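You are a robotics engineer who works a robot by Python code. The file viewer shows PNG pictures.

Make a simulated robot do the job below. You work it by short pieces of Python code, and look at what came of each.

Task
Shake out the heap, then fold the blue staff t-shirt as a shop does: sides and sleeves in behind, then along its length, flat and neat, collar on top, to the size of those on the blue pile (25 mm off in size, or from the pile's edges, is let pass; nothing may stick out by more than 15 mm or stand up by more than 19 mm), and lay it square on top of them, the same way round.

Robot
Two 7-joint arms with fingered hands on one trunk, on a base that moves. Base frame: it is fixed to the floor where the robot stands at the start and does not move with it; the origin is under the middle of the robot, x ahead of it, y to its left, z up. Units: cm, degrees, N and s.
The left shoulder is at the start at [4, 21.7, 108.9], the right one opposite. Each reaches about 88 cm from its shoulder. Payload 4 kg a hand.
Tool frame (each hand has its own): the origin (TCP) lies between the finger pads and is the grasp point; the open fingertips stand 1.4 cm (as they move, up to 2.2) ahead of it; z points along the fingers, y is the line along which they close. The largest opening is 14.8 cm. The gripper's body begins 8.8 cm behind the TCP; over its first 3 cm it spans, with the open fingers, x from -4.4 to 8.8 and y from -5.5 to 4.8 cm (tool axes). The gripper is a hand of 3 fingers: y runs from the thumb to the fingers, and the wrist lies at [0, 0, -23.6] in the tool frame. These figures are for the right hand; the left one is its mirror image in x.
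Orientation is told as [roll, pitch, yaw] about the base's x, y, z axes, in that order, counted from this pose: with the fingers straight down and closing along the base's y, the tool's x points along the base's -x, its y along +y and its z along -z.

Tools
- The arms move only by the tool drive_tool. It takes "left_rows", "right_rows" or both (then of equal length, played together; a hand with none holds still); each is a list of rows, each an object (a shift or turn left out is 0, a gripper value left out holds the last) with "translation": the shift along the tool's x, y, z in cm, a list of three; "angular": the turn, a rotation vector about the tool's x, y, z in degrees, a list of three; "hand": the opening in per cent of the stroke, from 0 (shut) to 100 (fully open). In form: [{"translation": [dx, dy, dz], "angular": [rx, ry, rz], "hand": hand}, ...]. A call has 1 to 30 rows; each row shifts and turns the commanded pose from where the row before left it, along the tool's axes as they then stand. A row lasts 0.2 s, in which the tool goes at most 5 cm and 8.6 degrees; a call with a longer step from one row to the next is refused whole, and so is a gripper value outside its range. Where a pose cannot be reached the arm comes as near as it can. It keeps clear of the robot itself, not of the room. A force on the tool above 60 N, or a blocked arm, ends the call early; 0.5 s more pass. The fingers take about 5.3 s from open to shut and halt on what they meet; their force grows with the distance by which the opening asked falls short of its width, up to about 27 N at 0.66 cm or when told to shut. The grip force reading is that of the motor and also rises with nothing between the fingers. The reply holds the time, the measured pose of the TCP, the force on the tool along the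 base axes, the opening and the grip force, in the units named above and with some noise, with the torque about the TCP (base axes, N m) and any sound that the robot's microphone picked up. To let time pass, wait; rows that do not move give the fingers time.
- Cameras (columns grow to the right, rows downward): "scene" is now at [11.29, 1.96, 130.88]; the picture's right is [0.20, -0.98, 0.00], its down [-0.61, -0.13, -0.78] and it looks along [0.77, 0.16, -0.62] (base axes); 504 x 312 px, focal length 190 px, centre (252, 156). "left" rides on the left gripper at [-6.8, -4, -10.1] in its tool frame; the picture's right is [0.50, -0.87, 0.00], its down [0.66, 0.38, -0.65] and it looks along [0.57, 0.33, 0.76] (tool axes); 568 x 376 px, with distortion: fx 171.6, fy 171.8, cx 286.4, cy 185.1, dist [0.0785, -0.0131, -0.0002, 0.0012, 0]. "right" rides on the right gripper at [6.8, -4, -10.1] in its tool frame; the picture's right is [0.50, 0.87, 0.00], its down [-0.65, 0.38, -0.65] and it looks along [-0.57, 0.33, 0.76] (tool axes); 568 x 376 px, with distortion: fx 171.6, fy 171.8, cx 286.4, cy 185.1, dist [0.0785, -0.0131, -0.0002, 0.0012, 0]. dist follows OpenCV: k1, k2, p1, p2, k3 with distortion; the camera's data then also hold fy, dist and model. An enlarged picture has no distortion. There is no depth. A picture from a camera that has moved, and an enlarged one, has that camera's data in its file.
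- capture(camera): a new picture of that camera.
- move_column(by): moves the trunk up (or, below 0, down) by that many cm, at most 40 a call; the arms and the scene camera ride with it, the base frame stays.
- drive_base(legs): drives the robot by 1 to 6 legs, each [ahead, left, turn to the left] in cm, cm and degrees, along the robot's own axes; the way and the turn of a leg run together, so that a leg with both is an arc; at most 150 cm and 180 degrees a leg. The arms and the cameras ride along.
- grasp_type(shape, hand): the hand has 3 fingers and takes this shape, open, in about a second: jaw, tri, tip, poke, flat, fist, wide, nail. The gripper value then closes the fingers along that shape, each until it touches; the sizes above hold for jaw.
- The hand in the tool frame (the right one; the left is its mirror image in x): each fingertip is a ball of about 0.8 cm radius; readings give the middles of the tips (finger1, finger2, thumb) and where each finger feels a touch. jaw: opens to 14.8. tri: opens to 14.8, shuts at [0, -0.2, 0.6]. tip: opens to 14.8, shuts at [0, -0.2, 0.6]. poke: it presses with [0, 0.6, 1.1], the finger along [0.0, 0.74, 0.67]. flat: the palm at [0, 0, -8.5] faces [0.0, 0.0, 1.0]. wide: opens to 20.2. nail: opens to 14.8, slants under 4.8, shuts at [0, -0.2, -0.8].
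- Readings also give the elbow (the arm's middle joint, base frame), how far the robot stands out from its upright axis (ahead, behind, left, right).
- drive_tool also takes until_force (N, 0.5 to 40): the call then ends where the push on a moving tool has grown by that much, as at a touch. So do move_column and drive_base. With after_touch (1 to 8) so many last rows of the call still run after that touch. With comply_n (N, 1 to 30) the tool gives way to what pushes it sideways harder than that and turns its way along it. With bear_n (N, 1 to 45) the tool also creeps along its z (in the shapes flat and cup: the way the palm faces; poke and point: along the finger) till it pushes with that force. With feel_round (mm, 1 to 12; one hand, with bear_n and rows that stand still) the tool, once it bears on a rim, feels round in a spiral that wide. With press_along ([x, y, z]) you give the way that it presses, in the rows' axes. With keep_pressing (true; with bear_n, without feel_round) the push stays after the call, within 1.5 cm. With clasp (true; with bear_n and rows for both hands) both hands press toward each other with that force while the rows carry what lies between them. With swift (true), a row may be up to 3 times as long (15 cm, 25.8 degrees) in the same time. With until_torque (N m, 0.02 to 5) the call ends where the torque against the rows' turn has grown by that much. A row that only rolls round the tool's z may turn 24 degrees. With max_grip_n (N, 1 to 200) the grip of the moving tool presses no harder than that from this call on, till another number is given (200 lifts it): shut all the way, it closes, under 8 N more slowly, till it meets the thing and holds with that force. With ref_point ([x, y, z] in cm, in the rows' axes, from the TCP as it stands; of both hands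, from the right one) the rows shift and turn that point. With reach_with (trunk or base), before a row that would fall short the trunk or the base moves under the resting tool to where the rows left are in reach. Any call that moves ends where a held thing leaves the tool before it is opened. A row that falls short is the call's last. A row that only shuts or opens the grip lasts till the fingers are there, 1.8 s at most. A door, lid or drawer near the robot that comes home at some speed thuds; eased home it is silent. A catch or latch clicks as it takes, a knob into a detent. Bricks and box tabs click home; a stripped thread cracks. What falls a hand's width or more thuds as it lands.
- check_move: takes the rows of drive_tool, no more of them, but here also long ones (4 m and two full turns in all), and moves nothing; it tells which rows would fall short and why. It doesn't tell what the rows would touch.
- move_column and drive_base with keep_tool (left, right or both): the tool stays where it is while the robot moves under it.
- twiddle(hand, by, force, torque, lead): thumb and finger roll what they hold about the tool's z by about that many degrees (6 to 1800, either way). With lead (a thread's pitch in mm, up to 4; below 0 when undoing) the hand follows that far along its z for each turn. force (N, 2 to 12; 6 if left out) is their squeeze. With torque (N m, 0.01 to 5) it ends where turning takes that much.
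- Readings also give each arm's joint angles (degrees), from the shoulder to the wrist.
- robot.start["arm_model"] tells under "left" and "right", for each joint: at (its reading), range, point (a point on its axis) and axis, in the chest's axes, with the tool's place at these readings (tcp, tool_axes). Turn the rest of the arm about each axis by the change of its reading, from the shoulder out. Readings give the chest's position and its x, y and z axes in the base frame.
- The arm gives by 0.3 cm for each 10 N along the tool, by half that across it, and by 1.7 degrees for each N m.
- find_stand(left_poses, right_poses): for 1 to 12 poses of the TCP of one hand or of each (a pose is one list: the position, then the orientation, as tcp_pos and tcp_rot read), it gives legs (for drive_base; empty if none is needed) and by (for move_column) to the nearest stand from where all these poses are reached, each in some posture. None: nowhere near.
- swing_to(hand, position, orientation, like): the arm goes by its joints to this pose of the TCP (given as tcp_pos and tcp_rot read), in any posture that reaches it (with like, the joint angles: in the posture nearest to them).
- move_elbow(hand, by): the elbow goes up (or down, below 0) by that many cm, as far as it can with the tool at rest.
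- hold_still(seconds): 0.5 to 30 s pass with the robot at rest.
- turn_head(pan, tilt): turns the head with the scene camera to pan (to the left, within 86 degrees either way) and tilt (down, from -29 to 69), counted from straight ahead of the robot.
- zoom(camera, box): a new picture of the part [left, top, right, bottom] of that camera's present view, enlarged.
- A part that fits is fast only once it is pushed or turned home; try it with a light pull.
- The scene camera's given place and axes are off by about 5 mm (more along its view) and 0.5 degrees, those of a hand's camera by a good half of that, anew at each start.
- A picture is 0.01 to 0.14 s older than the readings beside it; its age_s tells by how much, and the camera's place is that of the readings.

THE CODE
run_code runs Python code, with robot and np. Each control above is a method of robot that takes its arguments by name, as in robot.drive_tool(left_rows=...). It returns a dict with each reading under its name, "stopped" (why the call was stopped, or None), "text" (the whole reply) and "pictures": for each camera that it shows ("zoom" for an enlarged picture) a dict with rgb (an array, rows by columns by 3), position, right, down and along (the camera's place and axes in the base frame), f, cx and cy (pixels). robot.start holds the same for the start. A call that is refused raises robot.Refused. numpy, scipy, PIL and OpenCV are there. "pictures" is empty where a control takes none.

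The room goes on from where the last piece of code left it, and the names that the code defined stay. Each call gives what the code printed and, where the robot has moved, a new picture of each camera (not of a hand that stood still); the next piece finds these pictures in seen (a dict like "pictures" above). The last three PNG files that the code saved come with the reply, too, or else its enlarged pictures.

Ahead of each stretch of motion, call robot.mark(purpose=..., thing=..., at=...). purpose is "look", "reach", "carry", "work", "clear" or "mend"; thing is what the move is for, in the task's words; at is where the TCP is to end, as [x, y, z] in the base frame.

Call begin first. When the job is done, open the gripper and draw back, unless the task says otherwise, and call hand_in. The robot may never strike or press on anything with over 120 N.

Request:
begin()

```text
The code runs in /workdir/runs/start0.
time: 0.0
left_tcp_pos: [52.6, 37.23, 108.91]
left_tcp_rot: [-0.1, 0.1, 0.1]
left_force: [0.0, 0.0, 0.0]
left_wrist_torque: [0.0, 0.0, 0.0]
left_finger_gap: 14.8
left_finger_force: 0.0
left_shape: jaw
left_fingertips: [[-7.02, 4.1, 0.54], [7.09, 4.17, 0.5], [0.02, -8.21, 0.64]]
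left_joint angles: [124.6, 45.9, -105.4, 71.7, -121.4, 135.7, -115.4]
left_elbow: [27.1, 45.9, 123.8]
right_tcp_pos: [37.76, -6.28, 109.86]
right_tcp_rot: [-0.1, 0.1, 0.0]
right_force: [0.0, 0.0, 0.0]
right_wrist_torque: [0.0, 0.0, 0.0]
right_finger_gap: 14.8
right_finger_force: 0.0
right_shape: jaw
right_fingertips: [[7.13, 4.01, 0.55], [-7.11, 4.07, 0.6], [0.06, -8.16, 0.61]]
right_joint angles: [115.3, 22.1, -74.4, 105.7, -109.7, 134.6, 131.1]
right_elbow: [35.2, -32.7, 124.5]
trunk travel left (down, up): [-25.8, 24.7]
robot x, y, heading: [-0.0, 0.03, -0.1]
stands out: [62.0, 28.0, 53.0, 39.0]
chest position: [0.48, 0.12, 108.78]
chest axes: [[1.0, 0.0, -0.0044], [0.0, 1.0, -0.0011], [0.0044, 0.0011, 1.0]]
head pan, tilt: [11.8, 38.2]
at 0 s; pictures: scene, right, left
```

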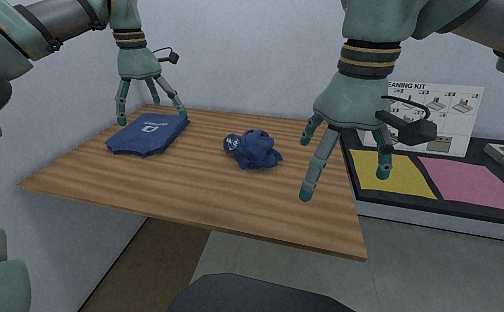

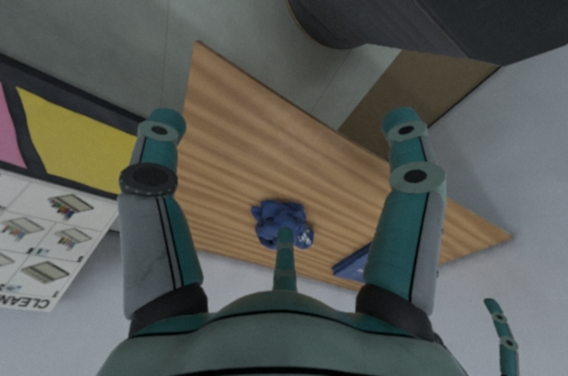

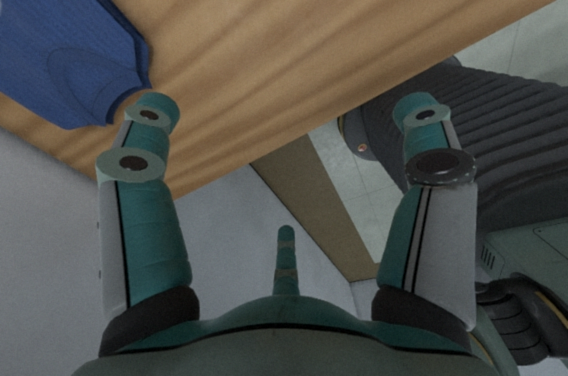

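```python
import pprint
s=robot.start
print(s.keys())
for k,v in s['pictures'].items():
    print(k,{a:b for a,b in v.items() if a!='rgb'})
pprint.pprint(s['arm_model'])
from PIL import Image
z=robot.zoom(camera='scene',box=[90,95,210,170]); Image.fromarray(z['pictures']['zoom']['rgb']).save('a.png')
print({a:b for a,b in z['pictures']['zoom'].items() if a!='rgb'}, z['pictures']['zoom']['rgb'].shape)
z2=robot.zoom(camera='scene',box=[205,115,305,180]); Image.fromarray(z2['pictures']['zoom']['rgb']).save('b.png')
Image.fromarray(s['pictures']['scene']['rgb']).resize((1512,936),Image.LANCZOS).save('c.png')
```

```text
dict_keys(['stopped', 'text', 'time', 'left_tcp_pos', 'left_tcp_rot', 'left_force', 'left_wrist_torque', 'left_finger_gap', 'left_finger_force', 'left_shape', 'left_fingertips', 'left_joint angles', 'left_elbow', 'right_tcp_pos', 'right_tcp_rot', 'right_force', 'right_wrist_torque', 'right_finger_gap', 'right_finger_force', 'right_shape', 'right_fingertips', 'right_joint angles', 'right_elbow', 'trunk travel left (down, up)', 'robot x, y, heading', 'stands out', 'chest position', 'chest axes', 'head pan, tilt', 'pictures', 'arm_model'])
scene {'position': array([ 11.29,   1.96, 130.88]), 'right': array([ 2.043e-01, -9.789e-01,  2.000e-04]), 'down': array([-0.6087, -0.1272, -0.7831]), 'along': array([ 0.7666,  0.1599, -0.6219]), 'f': 190.2, 'cx': 252.0, 'cy': 156.0, 'age_s': 0.029}
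right {'position': array([ 30.9 , -10.26, 119.99]), 'right': array([-0.5009,  0.8655, -0.0013]), 'down': array([0.6551, 0.3801, 0.6529]), 'along': array([ 0.5656,  0.3263, -0.7575]), 'f': 171.6, 'cx': 286.4, 'cy': 185.1, 'fy': 171.8, 'dist': array([ 0.0785, -0.0131, -0.0002,  0.0012,  0.    ]), 'model': 'radial', 'age_s': 0.025}
left {'position': array([ 59.52,  33.32, 119.04]), 'right': array([-0.4989, -0.8667,  0.0014]), 'down': array([-0.6558,  0.3785,  0.6532]), 'along': array([-0.5666,  0.325 , -0.7572]), 'f': 171.6, 'cx': 286.4, 'cy': 185.1, 'fy': 171.8, 'dist': array([ 0.0785, -0.0131, -0.0002,  0.0012,  0.    ]), 'model': 'radial', 'age_s': 0.05}
{'left': {'at': [124.62, 45.91, -105.43, 71.73, -121.36, 135.7, -115.35],
          'axis': [[0.0, -1.0, -0.0011],
                   [-0.5718, -0.0009, 0.8204],
                   [-0.5708, -0.7178, -0.3987],
                   [0.3944, 0.1861, -0.8999],
                   [-0.8628, 0.412, -0.293],
                   [-0.3754, 0.7818, 0.4979],
                   [-0.0079, -0.0008, 1.0]],
          'point': [[3.52, 14.52, 0.11],
                    [3.52, 21.54, 0.12],
                    [9.77, 29.4, 4.49],
                    [26.53, 45.74, 15.21],
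                    [35.15, 44.75, 18.79],
                    [51.45, 36.97, 24.32],
                    [51.49, 36.98, 18.82]],
          'range': [[-66.0, 170.0],
                    [-23.0, 147.0],
                    [-147.0, 147.0],
                    [2.0, 144.0],
                    [-164.0, 164.0],
                    [-164.0, 164.0],
                    [-172.0, 172.0]],
          'slides': [False, False, False, False, False, False, False],
          'tcp': [51.63, 36.99, 0.76],
          'tool_axes': [[-1.0, -0.0009, -0.0079],
                        [-0.0009, 1.0, 0.0008],
                        [0.0079, 0.0008, -1.0]]},
 'right': {'at': [115.31, 22.11, -74.36, 105.73, -109.7, 134.64, 131.13],
           'axis': [[0.0, -1.0, -0.0011],
                    [0.4315, 0.001, -0.9021],
                    [0.8358, -0.3769, 0.3993],
                    [-0.507, -0.2506, 0.8247],
                    [-0.0237, 0.9605, 0.2773],
                    [-0.5662, 0.6523, -0.5039],
                    [0.0075, 0.0008, -1.0]],
           'point': [[3.52, -14.76, 0.08],
                     [3.52, -21.78, 0.07],
                     [12.67, -25.91, 4.45],
                     [34.67, -32.86, 15.86],
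                     [37.05, -24.69, 19.81],
                     [36.61, -6.54, 25.05],
                     [36.65, -6.54, 19.55]],
           'range': [[-66.0, 170.0],
                     [-23.0, 147.0],
                     [-147.0, 147.0],
                     [2.0, 144.0],
                     [-164.0, 164.0],
                     [-164.0, 164.0],
                     [-172.0, 172.0]],
           'slides': [False, False, False, False, False, False, False],
           'tcp': [36.78, -6.52, 1.48],
           'tool_axes': [[-1.0, -0.0007, -0.0075],
                         [-0.0007, 1.0, 0.0008],
                         [0.0075, 0.0008, -1.0]]}}
{'position': array([ 11.29,   1.96, 130.88]), 'right': array([ 2.043e-01, -9.789e-01,  2.000e-04]), 'down': array([-0.6087, -0.1272, -0.7831]), 'along': array([ 0.7666,  0.1599, -0.6219]), 'f': 791.1, 'cx': 676.3, 'cy': 253.8, 'age_s': 0.029} (312, 504, 3)
at 0 s; pictures: a.png, b.png, c.png
```

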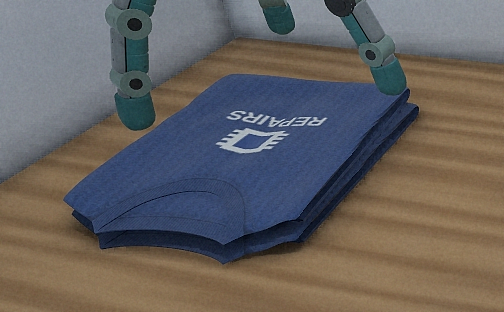

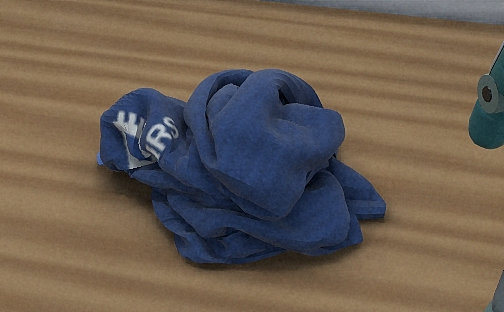

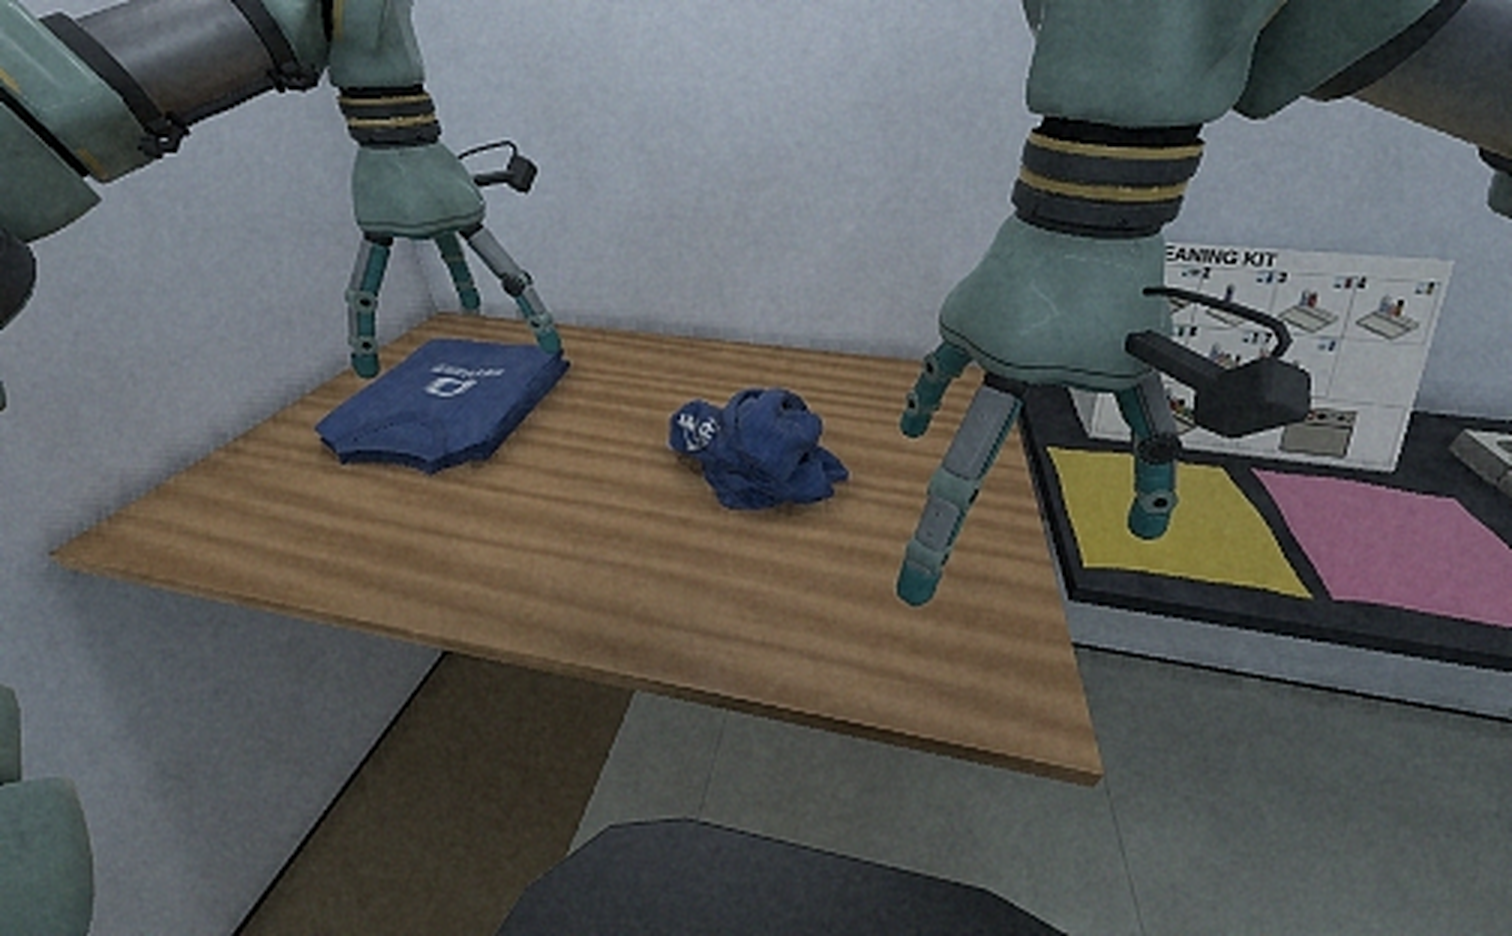

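```python
import cv2
from scipy.spatial.transform import Rotation as Rot
np.set_printoptions(precision=2,suppress=True,linewidth=150)
def ray(p,u,v):
    if p.get('dist') is not None and 'dist' in p:
        K=np.array([[p['f'],0,p['cx']],[0,p.get('fy',p['f']),p['cy']],[0,0,1.]])
        x,y=cv2.undistortPointsIter(np.array([[[u,v]]],float),K,np.array(p['dist'],float),None,None,(3,100,1e-9))[0,0]
    else:
        x=(u-p['cx'])/p['f']; y=(v-p['cy'])/p.get('fy',p['f'])
    d=np.array(p['along'])+x*np.array(p['right'])+y*np.array(p['down'])
    return np.array(p['position'],float),d/np.linalg.norm(d)
def onz(p,u,v,z):
    o,d=ray(p,u,v); return o+d*(z-o[2])/d[2]
def tri(*obs):
    A=np.zeros((3,3));b=np.zeros(3);rs=[]
    for p,u,v in obs:
        o,d=ray(p,u,v);M=np.eye(3)-np.outer(d,d);A+=M;b+=M@o;rs.append((o,M))
    X=np.linalg.solve(A,b)
    return X,[round(float(np.linalg.norm(M@(X-o))),2) for o,M in rs]
def proj(p,X):
    X=np.asarray(X,float)-np.array(p['position'])
    zc=X@np.array(p['along']); x=X@np.array(p['right'])/zc; y=X@np.array(p['down'])/zc
    if p.get('dist') is not None:
        k1,k2,p1,p2,k3=p['dist']; r2=x*x+y*y; g=1+k1*r2+k2*r2**2+k3*r2**3
        x,y=x*g+2*p1*x*y+p2*(r2+2*x*x), y*g+p1*(r2+2*y*y)+2*p2*x*y
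    u=p['f']*x+p['cx']; v=p.get('fy',p['f'])*y+p['cy']
    u=np.where(zc>0,u,-1e4)
    return np.stack([u,v],-1)
P=s['pictures']
print(tri((P['scene'],1102/3,775/3),(P['right'],196,40)))
print(tri((P['scene'],52/3,553/3),(P['right'],513,236)))
zl=robot.zoom(camera='left',box=[0,0,210,140])['pictures']['zoom']; Image.fromarray(zl['rgb']).save('a.png')
zr=robot.zoom(camera='right',box=[230,180,380,290])['pictures']['zoom']; Image.fromarray(zr['rgb']).save('b.png')
zp=z['pictures']['zoom']; zh=z2['pictures']['zoom']
```

```text
(array([ 40.96, -24.41,  75.96]), [0.07, 0.07])
(array([41.4 , 98.53, 77.51]), [0.5, 0.5])
at 0 s; pictures: a.png, b.png
```

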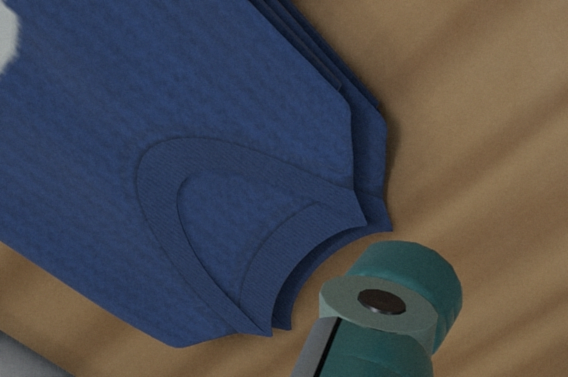

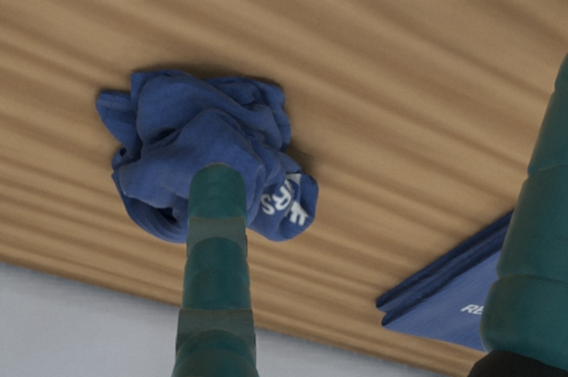

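```python
ZT=76.0
for uv in [(52,553),(1102,775),(437,313),(1000,362)]:
    print(uv,onz(P['scene'],uv[0]/3,uv[1]/3,ZT))
# pile corners
print('collar R tip',tri((zp,224,245),(zl,367,225)))
print('collar L tip',tri((zp,96,233),(zl,272,336)))
print('shoulder R',tri((zp,299,220),(zl,349,103)))
print('shoulder L',tri((zp,64,199),(zl,176,347)))
print('low collar R',tri((zp,223,264),(zl,392,231)))
print('low collar L',tri((zp,100,248),(zl,291,330)))
print('far R',tri((zp,409,89),(zr,382,324)))
print('far R low',tri((zp,419,108),(zr,376,302)))
for uv in [(229,74),(409,89),(299,220),(64,199),(224,245),(96,233)]:
    print(uv,onz(zp,*uv,79.5))
print('heap tip',tri((zh,385,210),(zr,97,97)))
def ortho(p,x0,x1,y0,y1,z,sc=8,grid=10):
    xs=np.arange(x1,x0,-1/sc); ys=np.arange(y1,y0,-1/sc)
    XX,YY=np.meshgrid(xs,ys,indexing='ij')
    uv=proj(p,np.stack([XX,YY,np.full_like(XX,z)],-1)).astype(np.float32)
    im=cv2.remap(np.ascontiguousarray(p['rgb']),uv[...,0]-0.5*(p.get('dist') is None),uv[...,1]-0.5*(p.get('dist') is None),cv2.INTER_CUBIC)
    if grid: im=gridon(im,x0,x1,y0,y1,sc,grid)
    return im
def gridon(im,x0,x1,y0,y1,sc,grid):
    ov=im.copy()
    for x in np.arange(np.ceil(x0/grid)*grid,x1,grid):
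        r=int(round((x1-x)*sc)); cv2.line(ov,(0,r),(im.shape[1],r),(255,255,0),1)
    for y in np.arange(np.ceil(y0/grid)*grid,y1,grid):
        c=int(round((y1-y)*sc)); cv2.line(ov,(c,0),(c,im.shape[0]),(255,255,0),1)
    im=cv2.addWeighted(ov,0.3,im,0.7,0)
    for x in np.arange(np.ceil(x0/grid)*grid,x1,grid):
        r=int(round((x1-x)*sc)); cv2.putText(im,'%g'%x,(2,r-2),0,0.4,(255,255,255),1)
    for y in np.arange(np.ceil(y0/grid)*grid,y1,grid):
        c=int(round((y1-y)*sc)); cv2.putText(im,'%g'%y,(c+2,12),0,0.4,(255,255,255),1)
    return im
Image.fromarray(ortho(P['scene'],30,135,-40,110,76)).save('a.png')
Image.fromarray(ortho(zp,55,115,40,95,79.5,sc=14,grid=5)).save('b.png')
```

```text
(52, 553) [ 42.78 102.15  76.  ]
(1102, 775) [ 40.91 -24.46  76.  ]
(437, 313) [120.94 101.41  76.  ]
(1000, 362) [122.7  -25.12  76.  ]
collar R tip (array([66.06, 61.93, 79.7 ]), [0.14, 0.14])
collar L tip (array([64.96, 76.54, 79.8 ]), [0.16, 0.16])
shoulder R (array([70.52, 55.72, 80.74]), [0.08, 0.08])
shoulder L (array([68.16, 82.77, 81.16]), [0.16, 0.16])
low collar R (array([65.16, 62.11, 77.79]), [0.19, 0.19])
low collar L (array([64.68, 76.71, 77.91]), [0.22, 0.22])
far R (array([100.55,  57.96,  81.18]), [0.02, 0.02])
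far R low (array([99.48, 56.47, 78.81]), [0.18, 0.18])
(229, 74) [102.64  87.85  79.5 ]
(409, 89) [103.6   59.87  79.5 ]
(299, 220) [71.98 57.15 79.5 ]
(64, 199) [70.17 85.79 79.5 ]
(224, 245) [66.29 62.36 79.5 ]
(96, 233) [65.34 77.25 79.5 ]
heap tip (array([77.97,  2.02, 77.8 ]), [0.25, 0.25])
at 0 s; pictures: a.png, b.png
```

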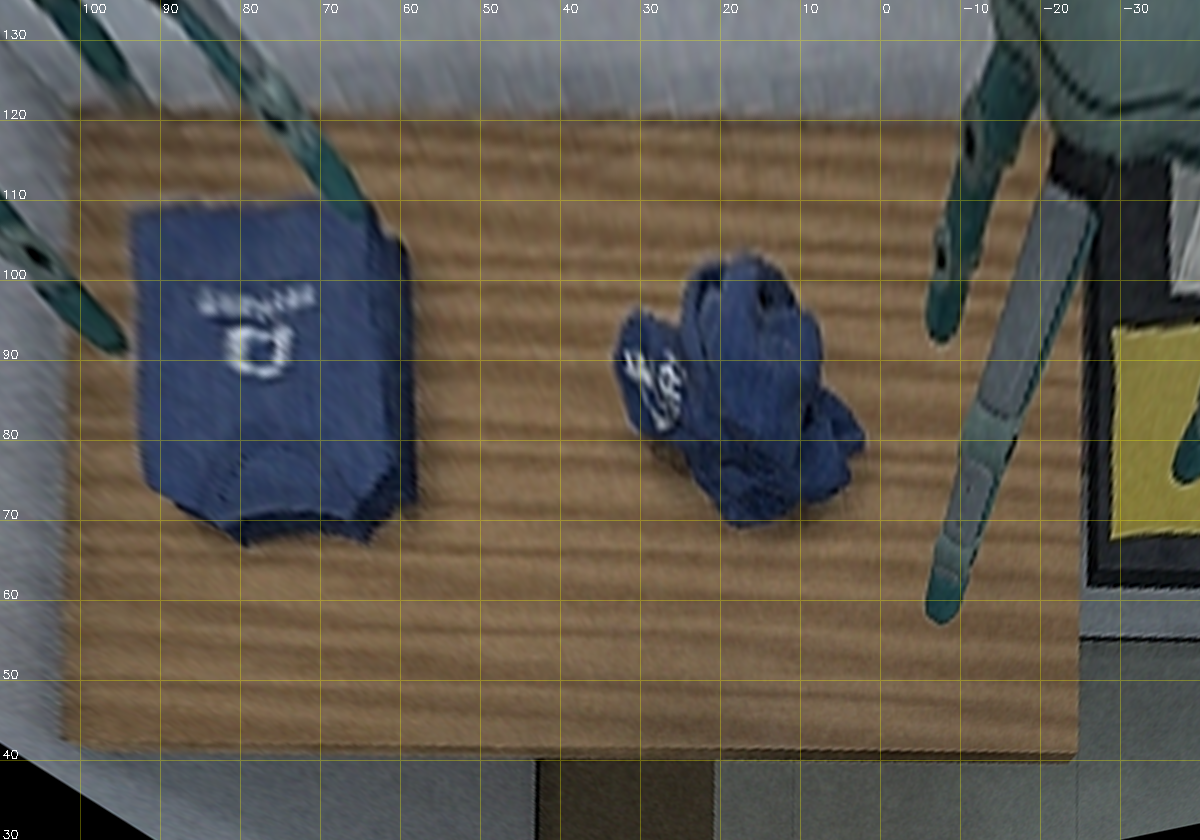

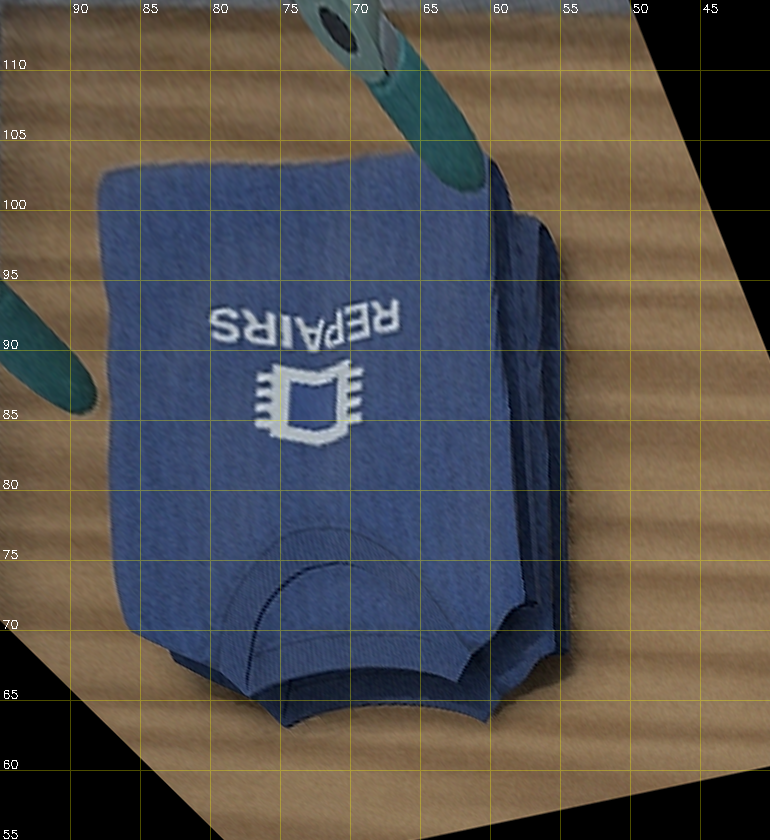

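```python
def sv(a,n): Image.fromarray(a).save(n)
def Z(cam,box): return robot.zoom(camera=cam,box=[int(b) for b in box])['pictures']['zoom']
a=Z('left',[300,20,568,300]); sv(a['rgb'],'a.png')
b=Z('right',[270,0,568,190]); sv(b['rgb'],'b.png')
c1=Z('scene',[218,122,262,160]); c2=Z('scene',[240,135,290,175])
def enh(im,g=0.6): return (255*(np.clip(im/170.,0,1))**g).astype(np.uint8)
sv(np.vstack([enh(c1['rgb'],.8),enh(c2['rgb'],.8)]),'c.png')
print(c1['rgb'].shape)
for uv in [(690/3,820/3),(610/3,826/3),(985/3,888/3)]:
    print([onz(P['scene'],*uv,zz) for zz in (20,30,40)])
```

```text
(312, 504, 3)
[array([48.16, 21.49, 20.  ]), array([44.84, 19.73, 30.  ]), array([41.51, 17.97, 40.  ])]
[array([44.4 , 34.88, 20.  ]), array([41.41, 31.91, 30.  ]), array([38.43, 28.95, 40.  ])]
[array([ 48.36, -28.26,  20.  ]), array([ 45.01, -25.54,  30.  ]), array([ 41.67, -22.81,  40.  ])]
at 0 s; pictures: a.png, b.png, c.png
```

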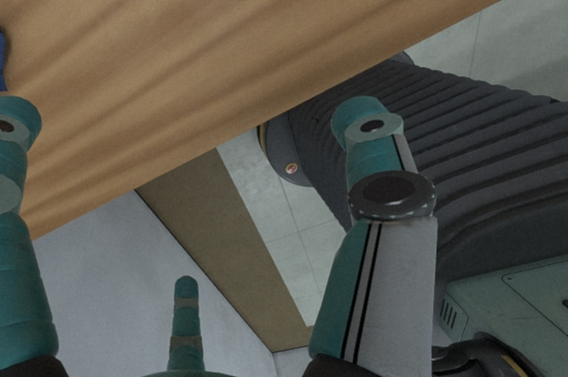

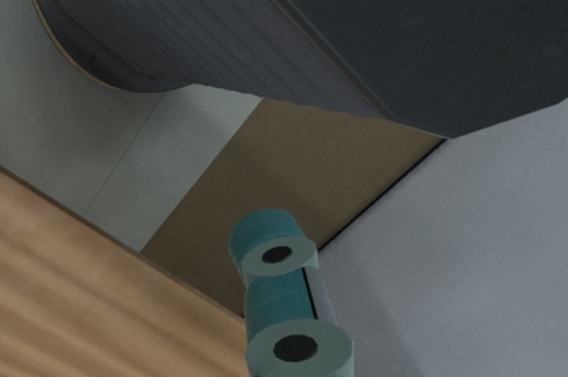

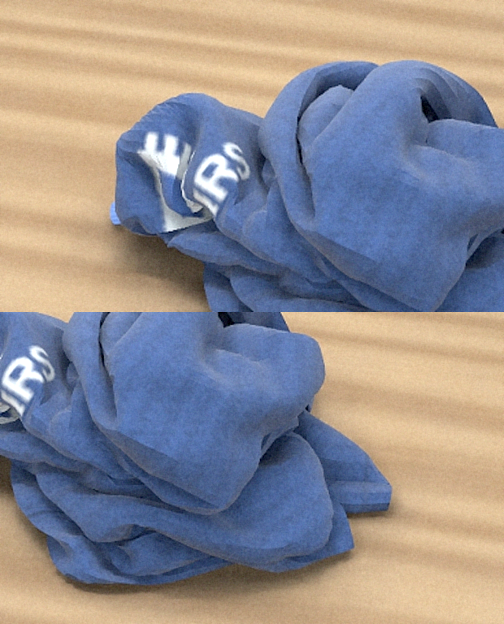

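```python
for uv in [(690,820),(610,826),(985,888),(570,855)]:
    print(uv,tri((P['scene'],uv[0]/3,uv[1]/3),(b,452,138)))
# silhouette of trunk in right cam, intersect with planes y=0,8,12
for uv in [(452,138),(400,125),(320,110),(260,97),(195,85)]:
    o,d=ray(b,*uv); print(uv,[o+d*(yy-o[1])/d[1] for yy in (5,10,15)])
for uv in [(130,92),(80,70),(45,30)]:
    print(onz(b,*uv,10),onz(b,*uv,20))
print('heap', tri((zh,150,140),(zr,290,197)), tri((zh,170,125),(zr,268,208)))
r=robot.find_stand(right_poses=[[100,-10,77,0,0,0]],left_poses=[[100,40,77,0,0,0]]); print(r['text'])
r=robot.find_stand(right_poses=[[105,-10,77,0,-35,0]],left_poses=[[105,40,77,0,-35,0]]); print(r['text'])
r=robot.find_stand(left_poses=[[85,25,80,0,0,0]]); print(r['text'])
```

```text
(690, 820) (array([22.71,  8.28, 98.97]), [1.0, 1.0])
(610, 826) (array([21.94, 12.55, 95.34]), [0.05, 0.05])
(985, 888) (array([ 22.99,  -2.17, 108.16]), [4.53, 4.53])
(570, 855) (array([20.91, 15.09, 92.56]), [0.1, 0.1])
(452, 138) [array([ 24.94,   5.  , 103.54]), array([22.98, 10.  , 98.15]), array([21.03, 15.  , 92.76])]
(400, 125) [array([ 24.85,   5.  , 100.77]), array([22.86, 10.  , 94.47]), array([20.88, 15.  , 88.17])]
(320, 110) [array([24.88,  5.  , 94.84]), array([22.9, 10. , 86.6]), array([20.93, 15.  , 78.36])]
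(260, 97) [array([24.81,  5.  , 87.46]), array([22.82, 10.  , 76.8 ]), array([20.82, 15.  , 66.15])]
(195, 85) [array([24.86,  5.  , 73.52]), array([22.88, 10.  , 58.29]), array([20.9 , 15.  , 43.06])]
[25.46 13.22 10.  ] [25.96 11.08 20.  ]
[28.13  0.35 10.  ] [28.38 -0.61 20.  ]
[ 26.35 -10.35  10.  ] [ 26.76 -10.34  20.  ]
heap (array([74.38, 22.99, 84.97]), [0.14, 0.14]) (array([76.64, 21.76, 85.33]), [0.21, 0.21])
legs: None
by: None
legs: None
by: None
legs: [[22.5, 0.0, 0.0], [0.0, 0.0, -30.0]]
by: -20.0
at 0 s; pictures: scene
```

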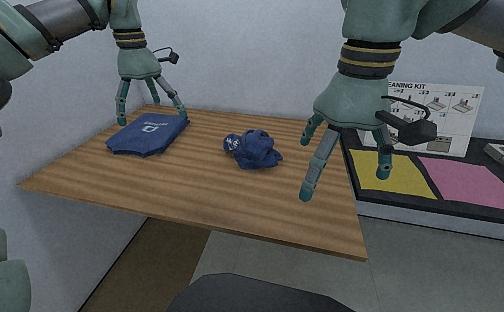

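```python
from scipy.spatial.transform import Slerp
from scipy.interpolate import PchipInterpolator
R0=np.diag([-1.,1,-1])
def RM(rpy): return Rot.from_euler('xyz',rpy,degrees=True).as_matrix()@R0
def RPY(R): return Rot.from_matrix(R@R0).as_euler('xyz',degrees=True)
def ori(yaw,tilt=0,tdir=0):
    # fingers lean by tilt toward the horizontal direction tdir
    ax=np.array([np.sin(np.radians(tdir)),-np.cos(np.radians(tdir)),0])
    return Rot.from_rotvec(ax*np.radians(tilt)).as_matrix()@RM([0,0,yaw])
ST=dict(s)
def upd(r,show=True):
    for k,v in r.items():
        if k not in('pictures',): ST[k]=v
    if show: brief(r)
    return r
def brief(r=None):
    r=ST
    print('t',r['time'],'stopped:',r['stopped'],'base',r['robot x, y, heading'],'chest z',r['chest position'][2])
    for h in('left','right'):
        print(' ',h,r[h+'_tcp_pos'],r[h+'_tcp_rot'],'F',r[h+'_force'],'gap',r[h+'_finger_gap'],'gf',r[h+'_finger_force'],'q',np.round(r[h+'_joint angles']).astype(int).tolist())
def pose(h): return np.array(ST[h+'_tcp_pos'],float),RM(ST[h+'_tcp_rot'])
def dense(h,wps,n=400,start=None):
    # wps: list of (pos,R or None); uniform knots shared by both hands are handled in plan()
    pass
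def plan(left=None,right=None,v=4.0,w=7.5,ease=True,minrows=1):
    # left/right: lists (same length) of waypoints (pos, R|None, hand|None)
    H={k:x for k,x in(('left',left),('right',right)) if x is not None}
    D={}
    for h,wp in H.items():
        p0,Rr=pose(h); ps=[p0];Rs=[Rr];gs=[None]
        for q in wp:
            q=list(q)+[None]*(3-len(q))
            ps.append(ps[-1] if q[0] is None else np.array(q[0],float)); Rs.append(Rs[-1] if q[1] is None else q[1]); gs.append(q[2])
        D[h]=(np.array(ps),Rs,gs)
    n=len(next(iter(D.values()))[0])
    seg=np.zeros(n-1)+1e-3
    for h,(ps,Rs,gs) in D.items():
        for i in range(n-1):
            seg[i]=max(seg[i],np.linalg.norm(ps[i+1]-ps[i])/v,np.degrees(Rot.from_matrix(Rs[i].T@Rs[i+1]).magnitude())/w)
    T=np.r_[0,np.cumsum(seg)]
    N=max(minrows,int(np.ceil(T[-1]+(1.5 if ease else 0))))
    while True:
        if ease and N>=4:
            sp=np.ones(N); sp[0]=sp[-1]=0.45; 
            if N>=7: sp[1]=sp[-2]=0.8
        else: sp=np.ones(N)
        tt=np.r_[0,np.cumsum(sp)]/sp.sum()*T[-1]; tt[-1]=T[-1]; tt=np.minimum(tt,T[-1])
        out={};ok=True
        for h,(ps,Rs,gs) in D.items():
            pp=PchipInterpolator(T,ps)(tt); RR=Slerp(T,Rot.from_matrix(np.array(Rs)))(tt).as_matrix()
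            rows=[]
            for i in range(N):
                tr=RR[i].T@(pp[i+1]-pp[i]); an=np.degrees(Rot.from_matrix(RR[i].T@RR[i+1]).as_rotvec())
                if np.linalg.norm(tr)>max(4.95,v*1.2 if v>5 else 0) or np.linalg.norm(an)>max(8.5,w*1.1 if w>8.6 else 0): ok=False
                row={'translation':tr.tolist(),'angular':an.tolist()}
                k=min(n-1,int(np.searchsorted(T,tt[i],side='right')))
                if gs[k] is not None: row['hand']=float(gs[k])
                rows.append(row)
            out[h+'_rows']=rows
        if ok: return out
        N+=1
def run(rows,show=True,**kw):
    N=len(next(iter(rows.values()))); k=int(np.ceil(N/30)); m=int(np.ceil(N/k))
    for i in range(0,N,m):
        r=robot.drive_tool(**{a:b[i:i+m] for a,b in rows.items()},**kw); upd(r,False)
        if r['stopped']: break
    if show: brief()
    return r
def go(left=None,right=None,v=4.0,w=7.5,ease=True,minrows=1,show=True,**kw):
    return run(plan(left,right,v,w,ease,minrows),show,**kw)
def chk(left=None,right=None,v=4.0,w=7.5):
    rows=plan(left,right,v,w)
    N=len(next(iter(rows.values())))
    if N>30:
        k=int(np.ceil(N/30)); new={}
        for a,b in rows.items():
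            o=[]
            for i in range(0,N,k):
                R=np.eye(3);t=np.zeros(3)
                for q in b[i:i+k]:
                    t=t+R@np.array(q['translation']); R=R@Rot.from_rotvec(np.radians(q['angular'])).as_matrix()
                o.append({'translation':t.tolist(),'angular':np.degrees(Rot.from_matrix(R).as_rotvec()).tolist()})
            new[a]=o
        rows=new
    r=robot.check_move(**rows); print(N,'rows:',r['text']); return r
def cap(c): return robot.capture(camera=c)['pictures'][c]
robot.mark(purpose='reach',thing='heap (blue staff t-shirt)',at=[51,4,110])
r=upd(robot.drive_base(legs=[[13,10,0]])); print(r['text'])
```

```text
t 2.0 stopped: None base [13.0, 9.51, 0.2] chest z 108.77
  left [65.76, 47.1, 108.77] [-0.2, 0.3, 0.2] F [-0.2, -0.5, 0.2] gap 14.8 gf 0.1 q [125, 46, -106, 72, -121, 136, -116]
  right [51.04, 3.56, 109.8] [-0.2, 0.3, 0.2] F [0.5, -1.2, 0.3] gap 14.8 gf 0.1 q [115, 22, -74, 106, -110, 135, 131]
time: 2.0
left_tcp_pos: [65.76, 47.1, 108.77]
left_tcp_rot: [-0.2, 0.3, 0.2]
left_force: [-0.2, -0.5, 0.2]
left_wrist_torque: [0.08, -0.05, 0.01]
left_finger_gap: 14.8
left_finger_force: 0.1
left_shape: jaw
left_fingertips: [[-7.02, 4.1, 0.54], [7.09, 4.17, 0.5], [0.02, -8.21, 0.64]]
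left_joint angles: [124.6, 45.8, -105.5, 71.5, -121.3, 135.8, -115.6]
left_elbow: [40.1, 55.5, 123.8]
right_tcp_pos: [51.04, 3.56, 109.8]
right_tcp_rot: [-0.2, 0.3, 0.2]
right_force: [0.5, -1.2, 0.3]
right_wrist_torque: [0.23, 0.08, 0.02]
right_finger_gap: 14.8
right_finger_force: 0.1
right_shape: jaw
right_fingertips: [[7.13, 4.01, 0.55], [-7.11, 4.07, 0.6], [0.06, -8.16, 0.61]]
right_joint angles: [115.3, 22.0, -74.5, 105.5, -109.7, 134.7, 130.9]
right_elbow: [48.4, -22.9, 124.51]
trunk travel left (down, up): [-25.8, 24.7]
robot x, y, heading: [13.0, 9.51, 0.2]
stands out: [62.0, 28.0, 53.0, 39.0]
chest position: [13.69, 9.87, 108.77]
chest axes: [[1.0, 0.0023, -0.0059], [-0.0023, 1.0, -0.002], [0.0059, 0.002, 1.0]]
head pan, tilt: [11.8, 38.2]
at 2 s; pictures: scene, right, left
```

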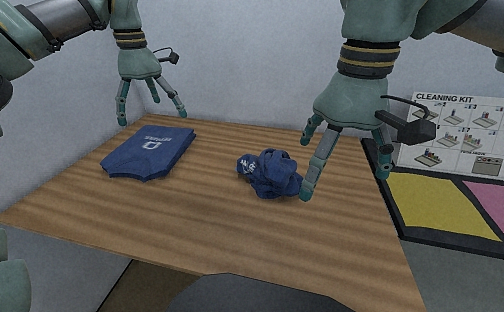

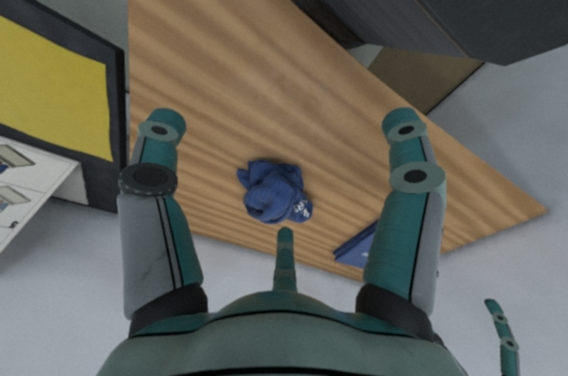

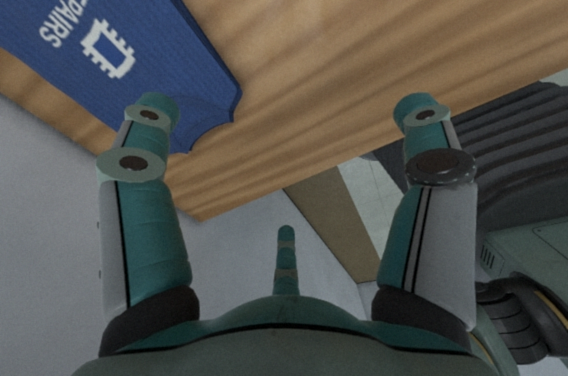

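```python
P1=dict(seen)
h1=Z('scene',[230,143,314,203]); h2=Z('right',[228,152,323,230]); h3=Z('scene',[95,120,200,187])
def big(im,k=2): return cv2.resize(im,None,fx=k,fy=k,interpolation=cv2.INTER_CUBIC)
sv(big(enh(h1['rgb'],.8)),'a.png'); sv(big(enh(h2['rgb'],.8)),'b.png'); sv(big(enh(h3['rgb'],.8)),'c.png')
print(h1['rgb'].shape,h2['rgb'].shape)
```

```text
(312, 504, 3) (377, 568, 3)
at 2 s; pictures: a.png, b.png, c.png
```

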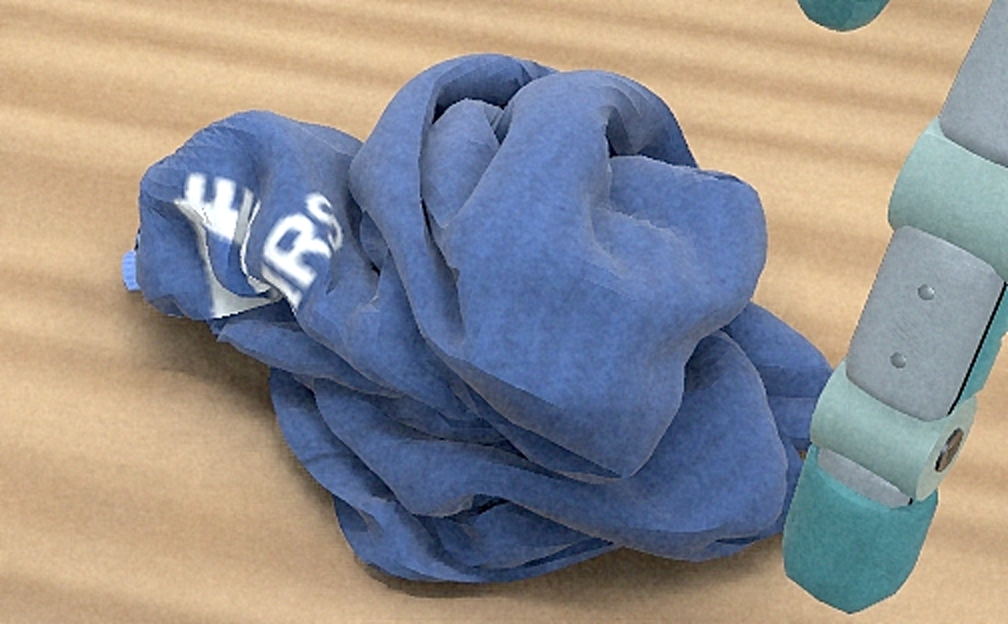

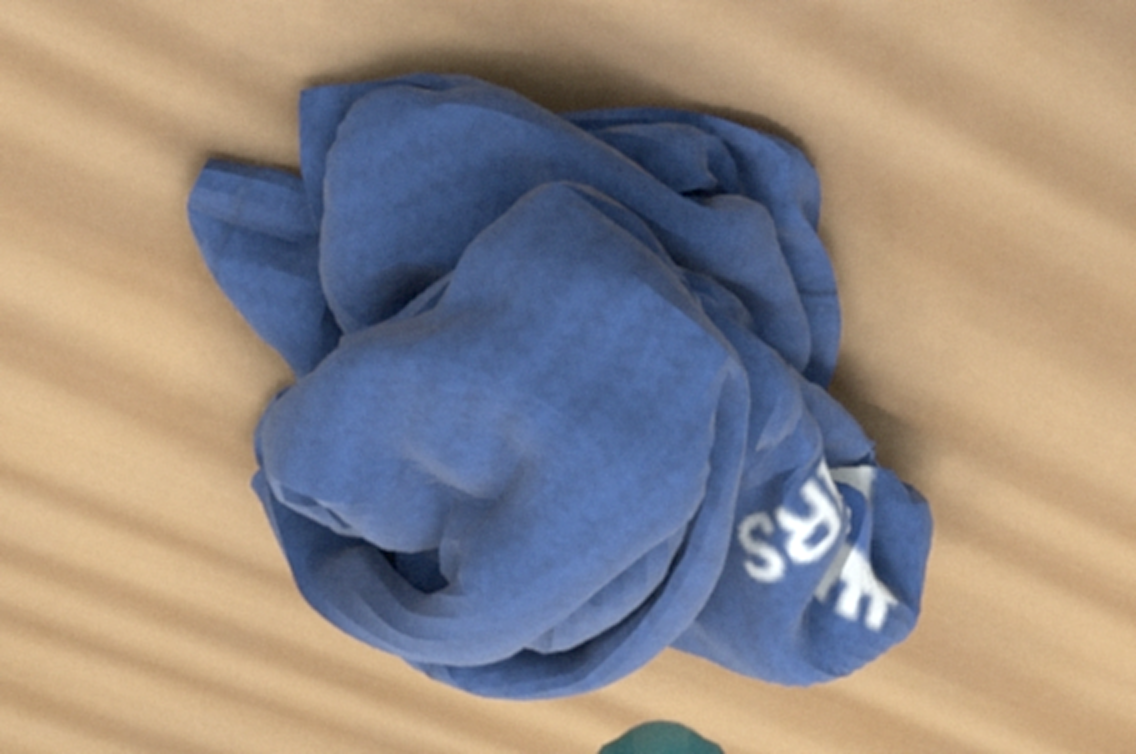

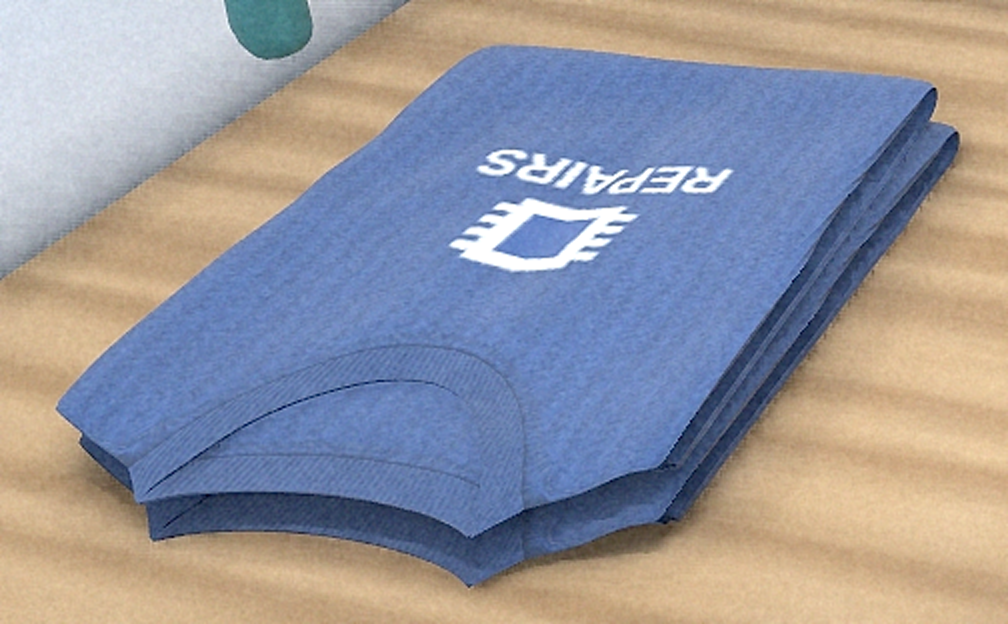

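```python
print('pin',tri((h1,197/2,177/2),(h2,876/2,626/2)))
print('S',tri((h1,325/2,215/2),(h2,762/2,545/2)))
print('chip corner',tri((h1,214/2,316/2),(h2,876/2,467/2)))
print('collar bit',tri((h1,126/2,288/2),(zh,98,164)))
print('corner',tri((zh,361,243),(h2,301/2,90/2),(zr,133,71)))
print('top',tri((h1,630/2,476/2),(h2,560/2,182/2)))
print('collar R tip',tri((zp,224,245),(zl,367,225),(h3,472/2,537/2)))
print('collar L tip',tri((zp,96,233),(zl,272,336),(h3,137/2,502/2)))
print('shoulder R',tri((zp,299,220),(zl,349,103),(h3,665/2,467/2)))
print('shoulder L',tri((zp,64,199),(zl,176,347),(h3,56/2,408/2)))
print('far R',tri((zp,409,89),(zr,382,324),(h3,936/2,87/2)))
print('far L',onz(h3,482/2,46/2,81),onz(zp,229,74,81))
print('edge',[onz(P1['scene'],u,v,76) for u,v in [(0,223),(100,249),(190,272),(424,305),(380,195)]])
o=ortho(h2,60,100,-5,40,82,sc=18,grid=5); sv(enh(o,.8),'a.png')
```

```text
pin (array([77.59, 26.59, 85.34]), [0.16, 0.16])
S (array([76.7 , 21.68, 84.96]), [0.01, 0.01])
chip corner (array([75.33, 25.53, 80.68]), [0.11, 0.11])
collar bit (array([78.66, 29.92, 78.05]), [0.01, 0.01])
corner (array([73.46,  3.76, 77.21]), [0.18, 0.17, 0.2])
top (array([68.61, 10.18, 83.06]), [0.19, 0.19])
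collar R tip (array([66.05, 61.98, 79.72]), [0.09, 0.19, 0.09])
collar L tip (array([64.95, 76.67, 79.78]), [0.09, 0.24, 0.16])
shoulder R (array([70.5 , 55.76, 80.75]), [0.04, 0.13, 0.09])
shoulder L (array([68.16, 82.94, 81.11]), [0.12, 0.23, 0.15])
far R (array([100.58,  57.96,  81.19]), [0.01, 0.05, 0.06])
far L [99.84 85.36 81.  ] [99.97 85.35 81.  ]
edge [array([41.42, 97.85, 76.  ]), array([41.01, 59.72, 76.  ]), array([40.8 , 31.75, 76.  ]), array([ 45.62, -24.89,  76.  ]), array([ 79.14, -24.95,  76.  ])]
at 2 s; pictures: a.png
```

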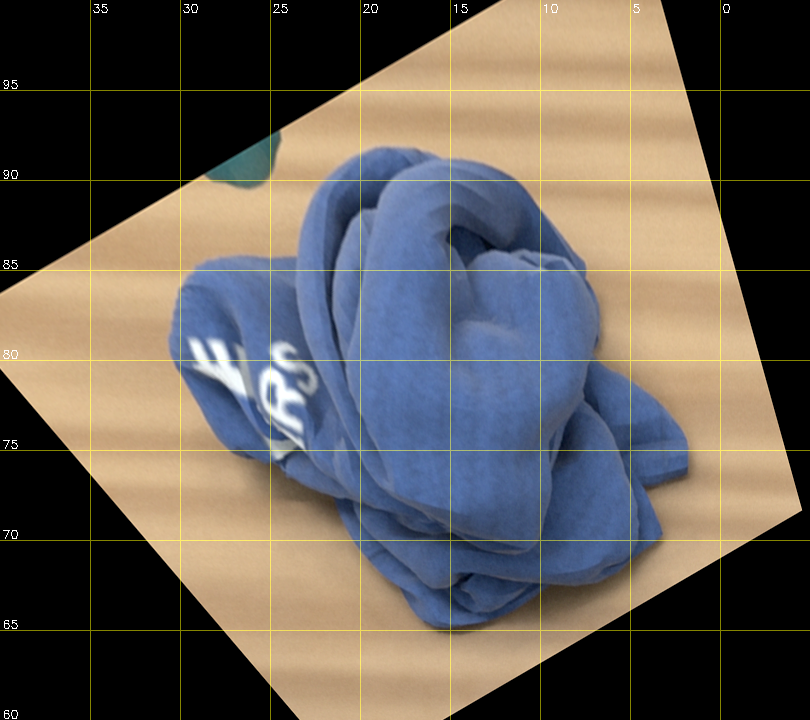

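```python
RL=ori(90,18,0)
tg=np.array([79,28,80.0]); pre=tg-RL[:,2]*11
chk(left=[(pre,RL,65),(tg,RL,65)])
robot.mark(purpose='reach',thing='heap (blue staff t-shirt)',at=tg.tolist())
go(left=[(pre,RL,65)])
print(ST['left_fingertips'],ST['left_elbow'])
```

```text
17 rows: every row is in reach
left fingertips at the last pose, as now bent (base frame): [[75.1, 34.9, 78.4], [75.1, 20.7, 78.4], [86.8, 27.8, 82.3]]
t 6.0 stopped: None base [13.0, 9.5, 0.2] chest z 108.7
  left [75.4, 27.79, 90.66] [-18.2, -0.2, 89.9] F [0.2, 0.2, 0.1] gap 9.61 gf 0.0 q [86, 32, -75, 88, -146, 113, 16]
  right [50.9, 3.37, 109.87] [-0.1, 0.1, 0.2] F [0.3, 0.2, -0.4] gap 14.8 gf 0.1 q [116, 22, -74, 106, -110, 135, 131]
[[-4.75, 2.82, 0.59], [4.75, 2.8, 0.61], [-0.02, -5.63, 0.63]] [49.5, 48.2, 107.3]
at 6 s; pictures: scene, left
```

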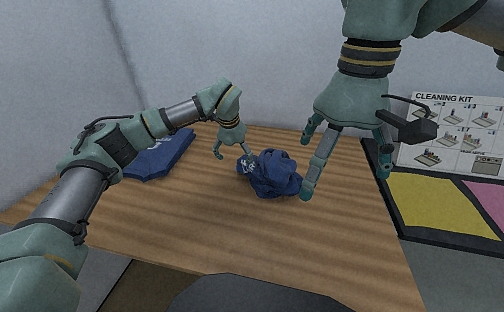

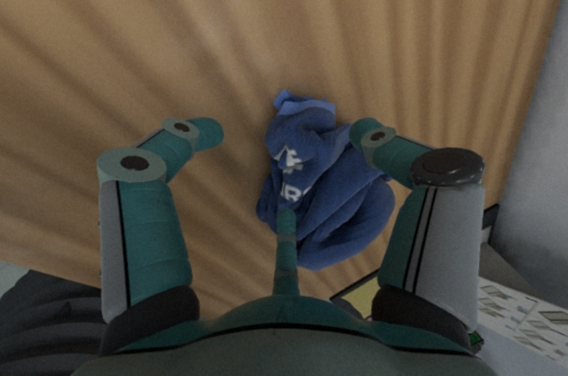

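```python
l1=Z('left',[235,75,375,190]); sv(big(enh(l1['rgb'],.7)),'a.png'); print(l1['rgb'].shape)
sv(enh(ortho(l1,68,92,16,40,78,sc=35,grid=2),.7),'b.png')
```

```text
(377, 568, 3)
at 6 s; pictures: a.png, b.png
```

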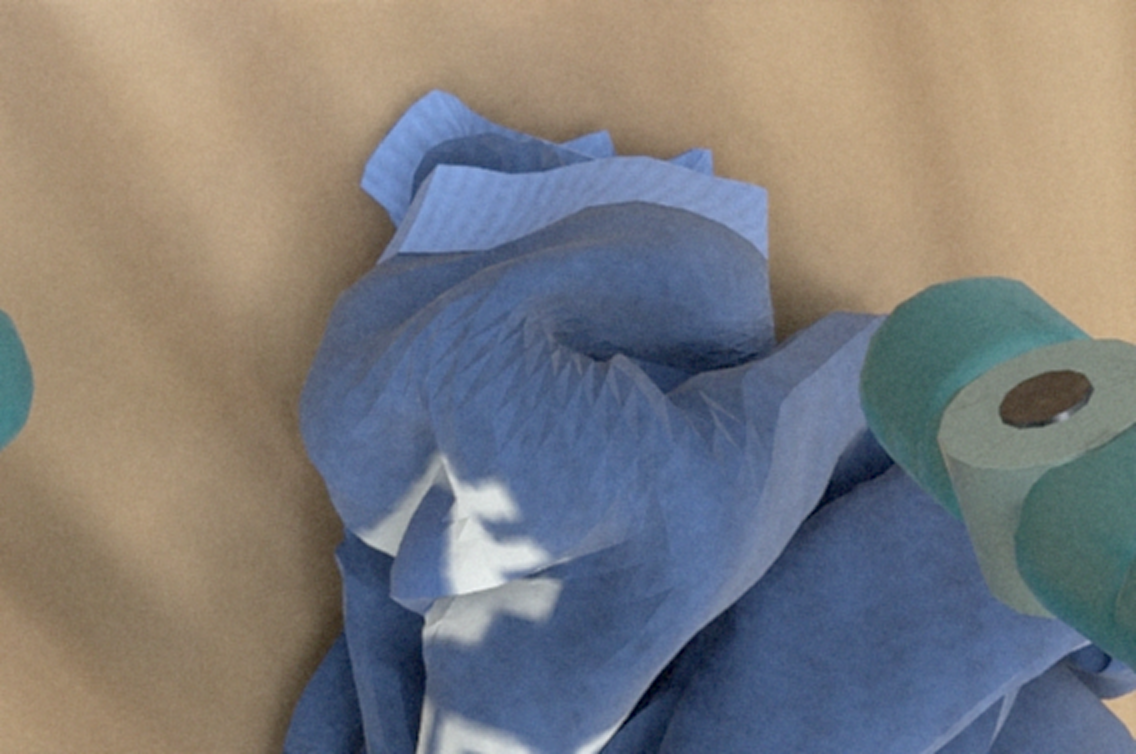

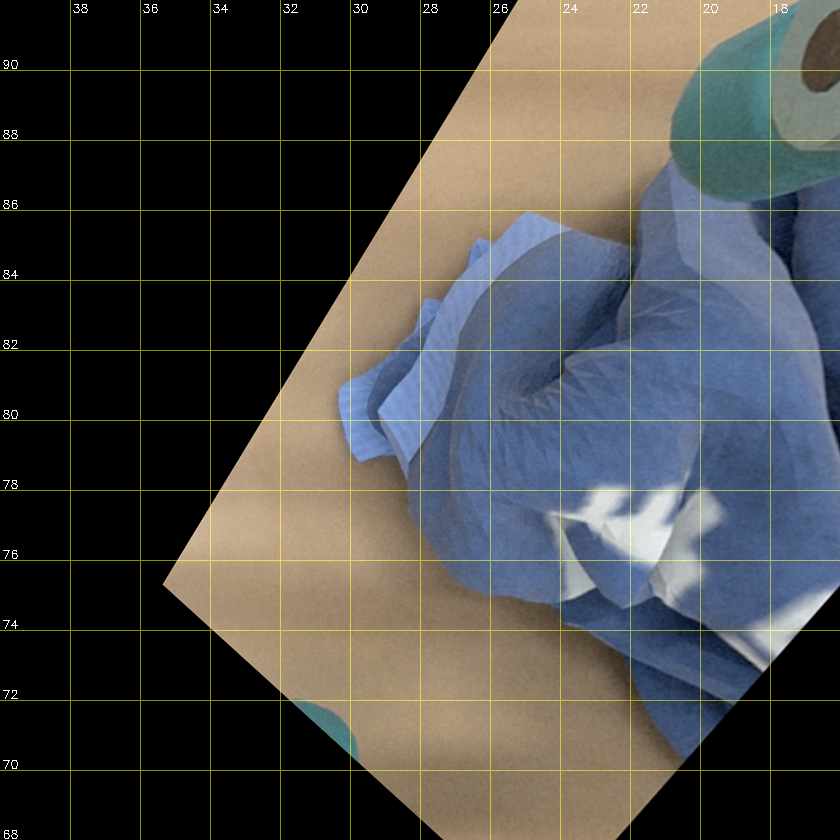

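```python
RL=ori(90,14,0)
tg=np.array([80.8,27.3,78.6])
chk(left=[(tg+[-0.8,0,4],RL,65),(tg,RL,65)])
robot.mark(purpose='reach',thing='heap (blue staff t-shirt), at the collar',at=tg.tolist())
go(left=[(tg+[-0.8,0,4],RL,65),(tg,RL,65)],v=2.0)
r=upd(robot.drive_tool(left_rows=[{'hand':40},{'hand':15},{'hand':0},{'hand':0}]))
print(ST['left_fingertips']); print(r['text'][-400:])
```

```text
5 rows: every row is in reach
left fingertips at the last pose, as now bent (base frame): [[78.2, 32.1, 77.4], [78.2, 22.5, 77.4], [86.4, 27.3, 79.4]]
t 8.5 stopped: None base [12.98, 9.51, 0.2] chest z 108.84
  left [80.51, 27.05, 80.6] [-13.1, 3.3, 89.2] F [-7.4, 2.8, 33.6] gap 9.49 gf 0.0 q [78, 23, -75, 61, -139, 97, 7]
  right [50.67, 3.32, 109.91] [-0.1, 0.0, 0.2] F [-0.3, 0.0, -0.2] gap 14.8 gf 0.1 q [115, 22, -75, 105, -110, 134, 130]
t 11.3 stopped: None base [12.99, 9.51, 0.2] chest z 108.83
  left [80.83, 26.99, 79.98] [-14.6, 0.9, 89.7] F [-1.7, -2.4, 22.0] gap 2.18 gf 26.4 q [78, 22, -76, 63, -142, 97, 10]
  right [50.74, 3.27, 109.87] [0.0, 0.0, 0.2] F [0.7, -0.1, -0.5] gap 14.8 gf 0.1 q [115, 22, -75, 105, -110, 135, 131]
[[-0.64, 0.45, 0.13], [1.45, 0.31, 0.08], [0.02, -1.36, 0.33]]
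 105.4, -109.8, 134.6, 130.8]
right_elbow: [48.4, -23.0, 124.5]
left joints allow a turn about the tool's z of: [190.0, -170.0]
trunk travel left (down, up): [-25.8, 24.7]
robot x, y, heading: [12.99, 9.51, 0.2]
stands out: [73.0, 28.0, 40.0, 39.0]
chest position: [13.26, 9.57, 108.83]
chest axes: [[1.0, 0.0022, -0.0017], [-0.0022, 1.0, 0.0008], [0.0017, -0.0008, 1.0]]
head pan, tilt: [11.8, 38.2]
at 11 s; pictures: scene, left
```

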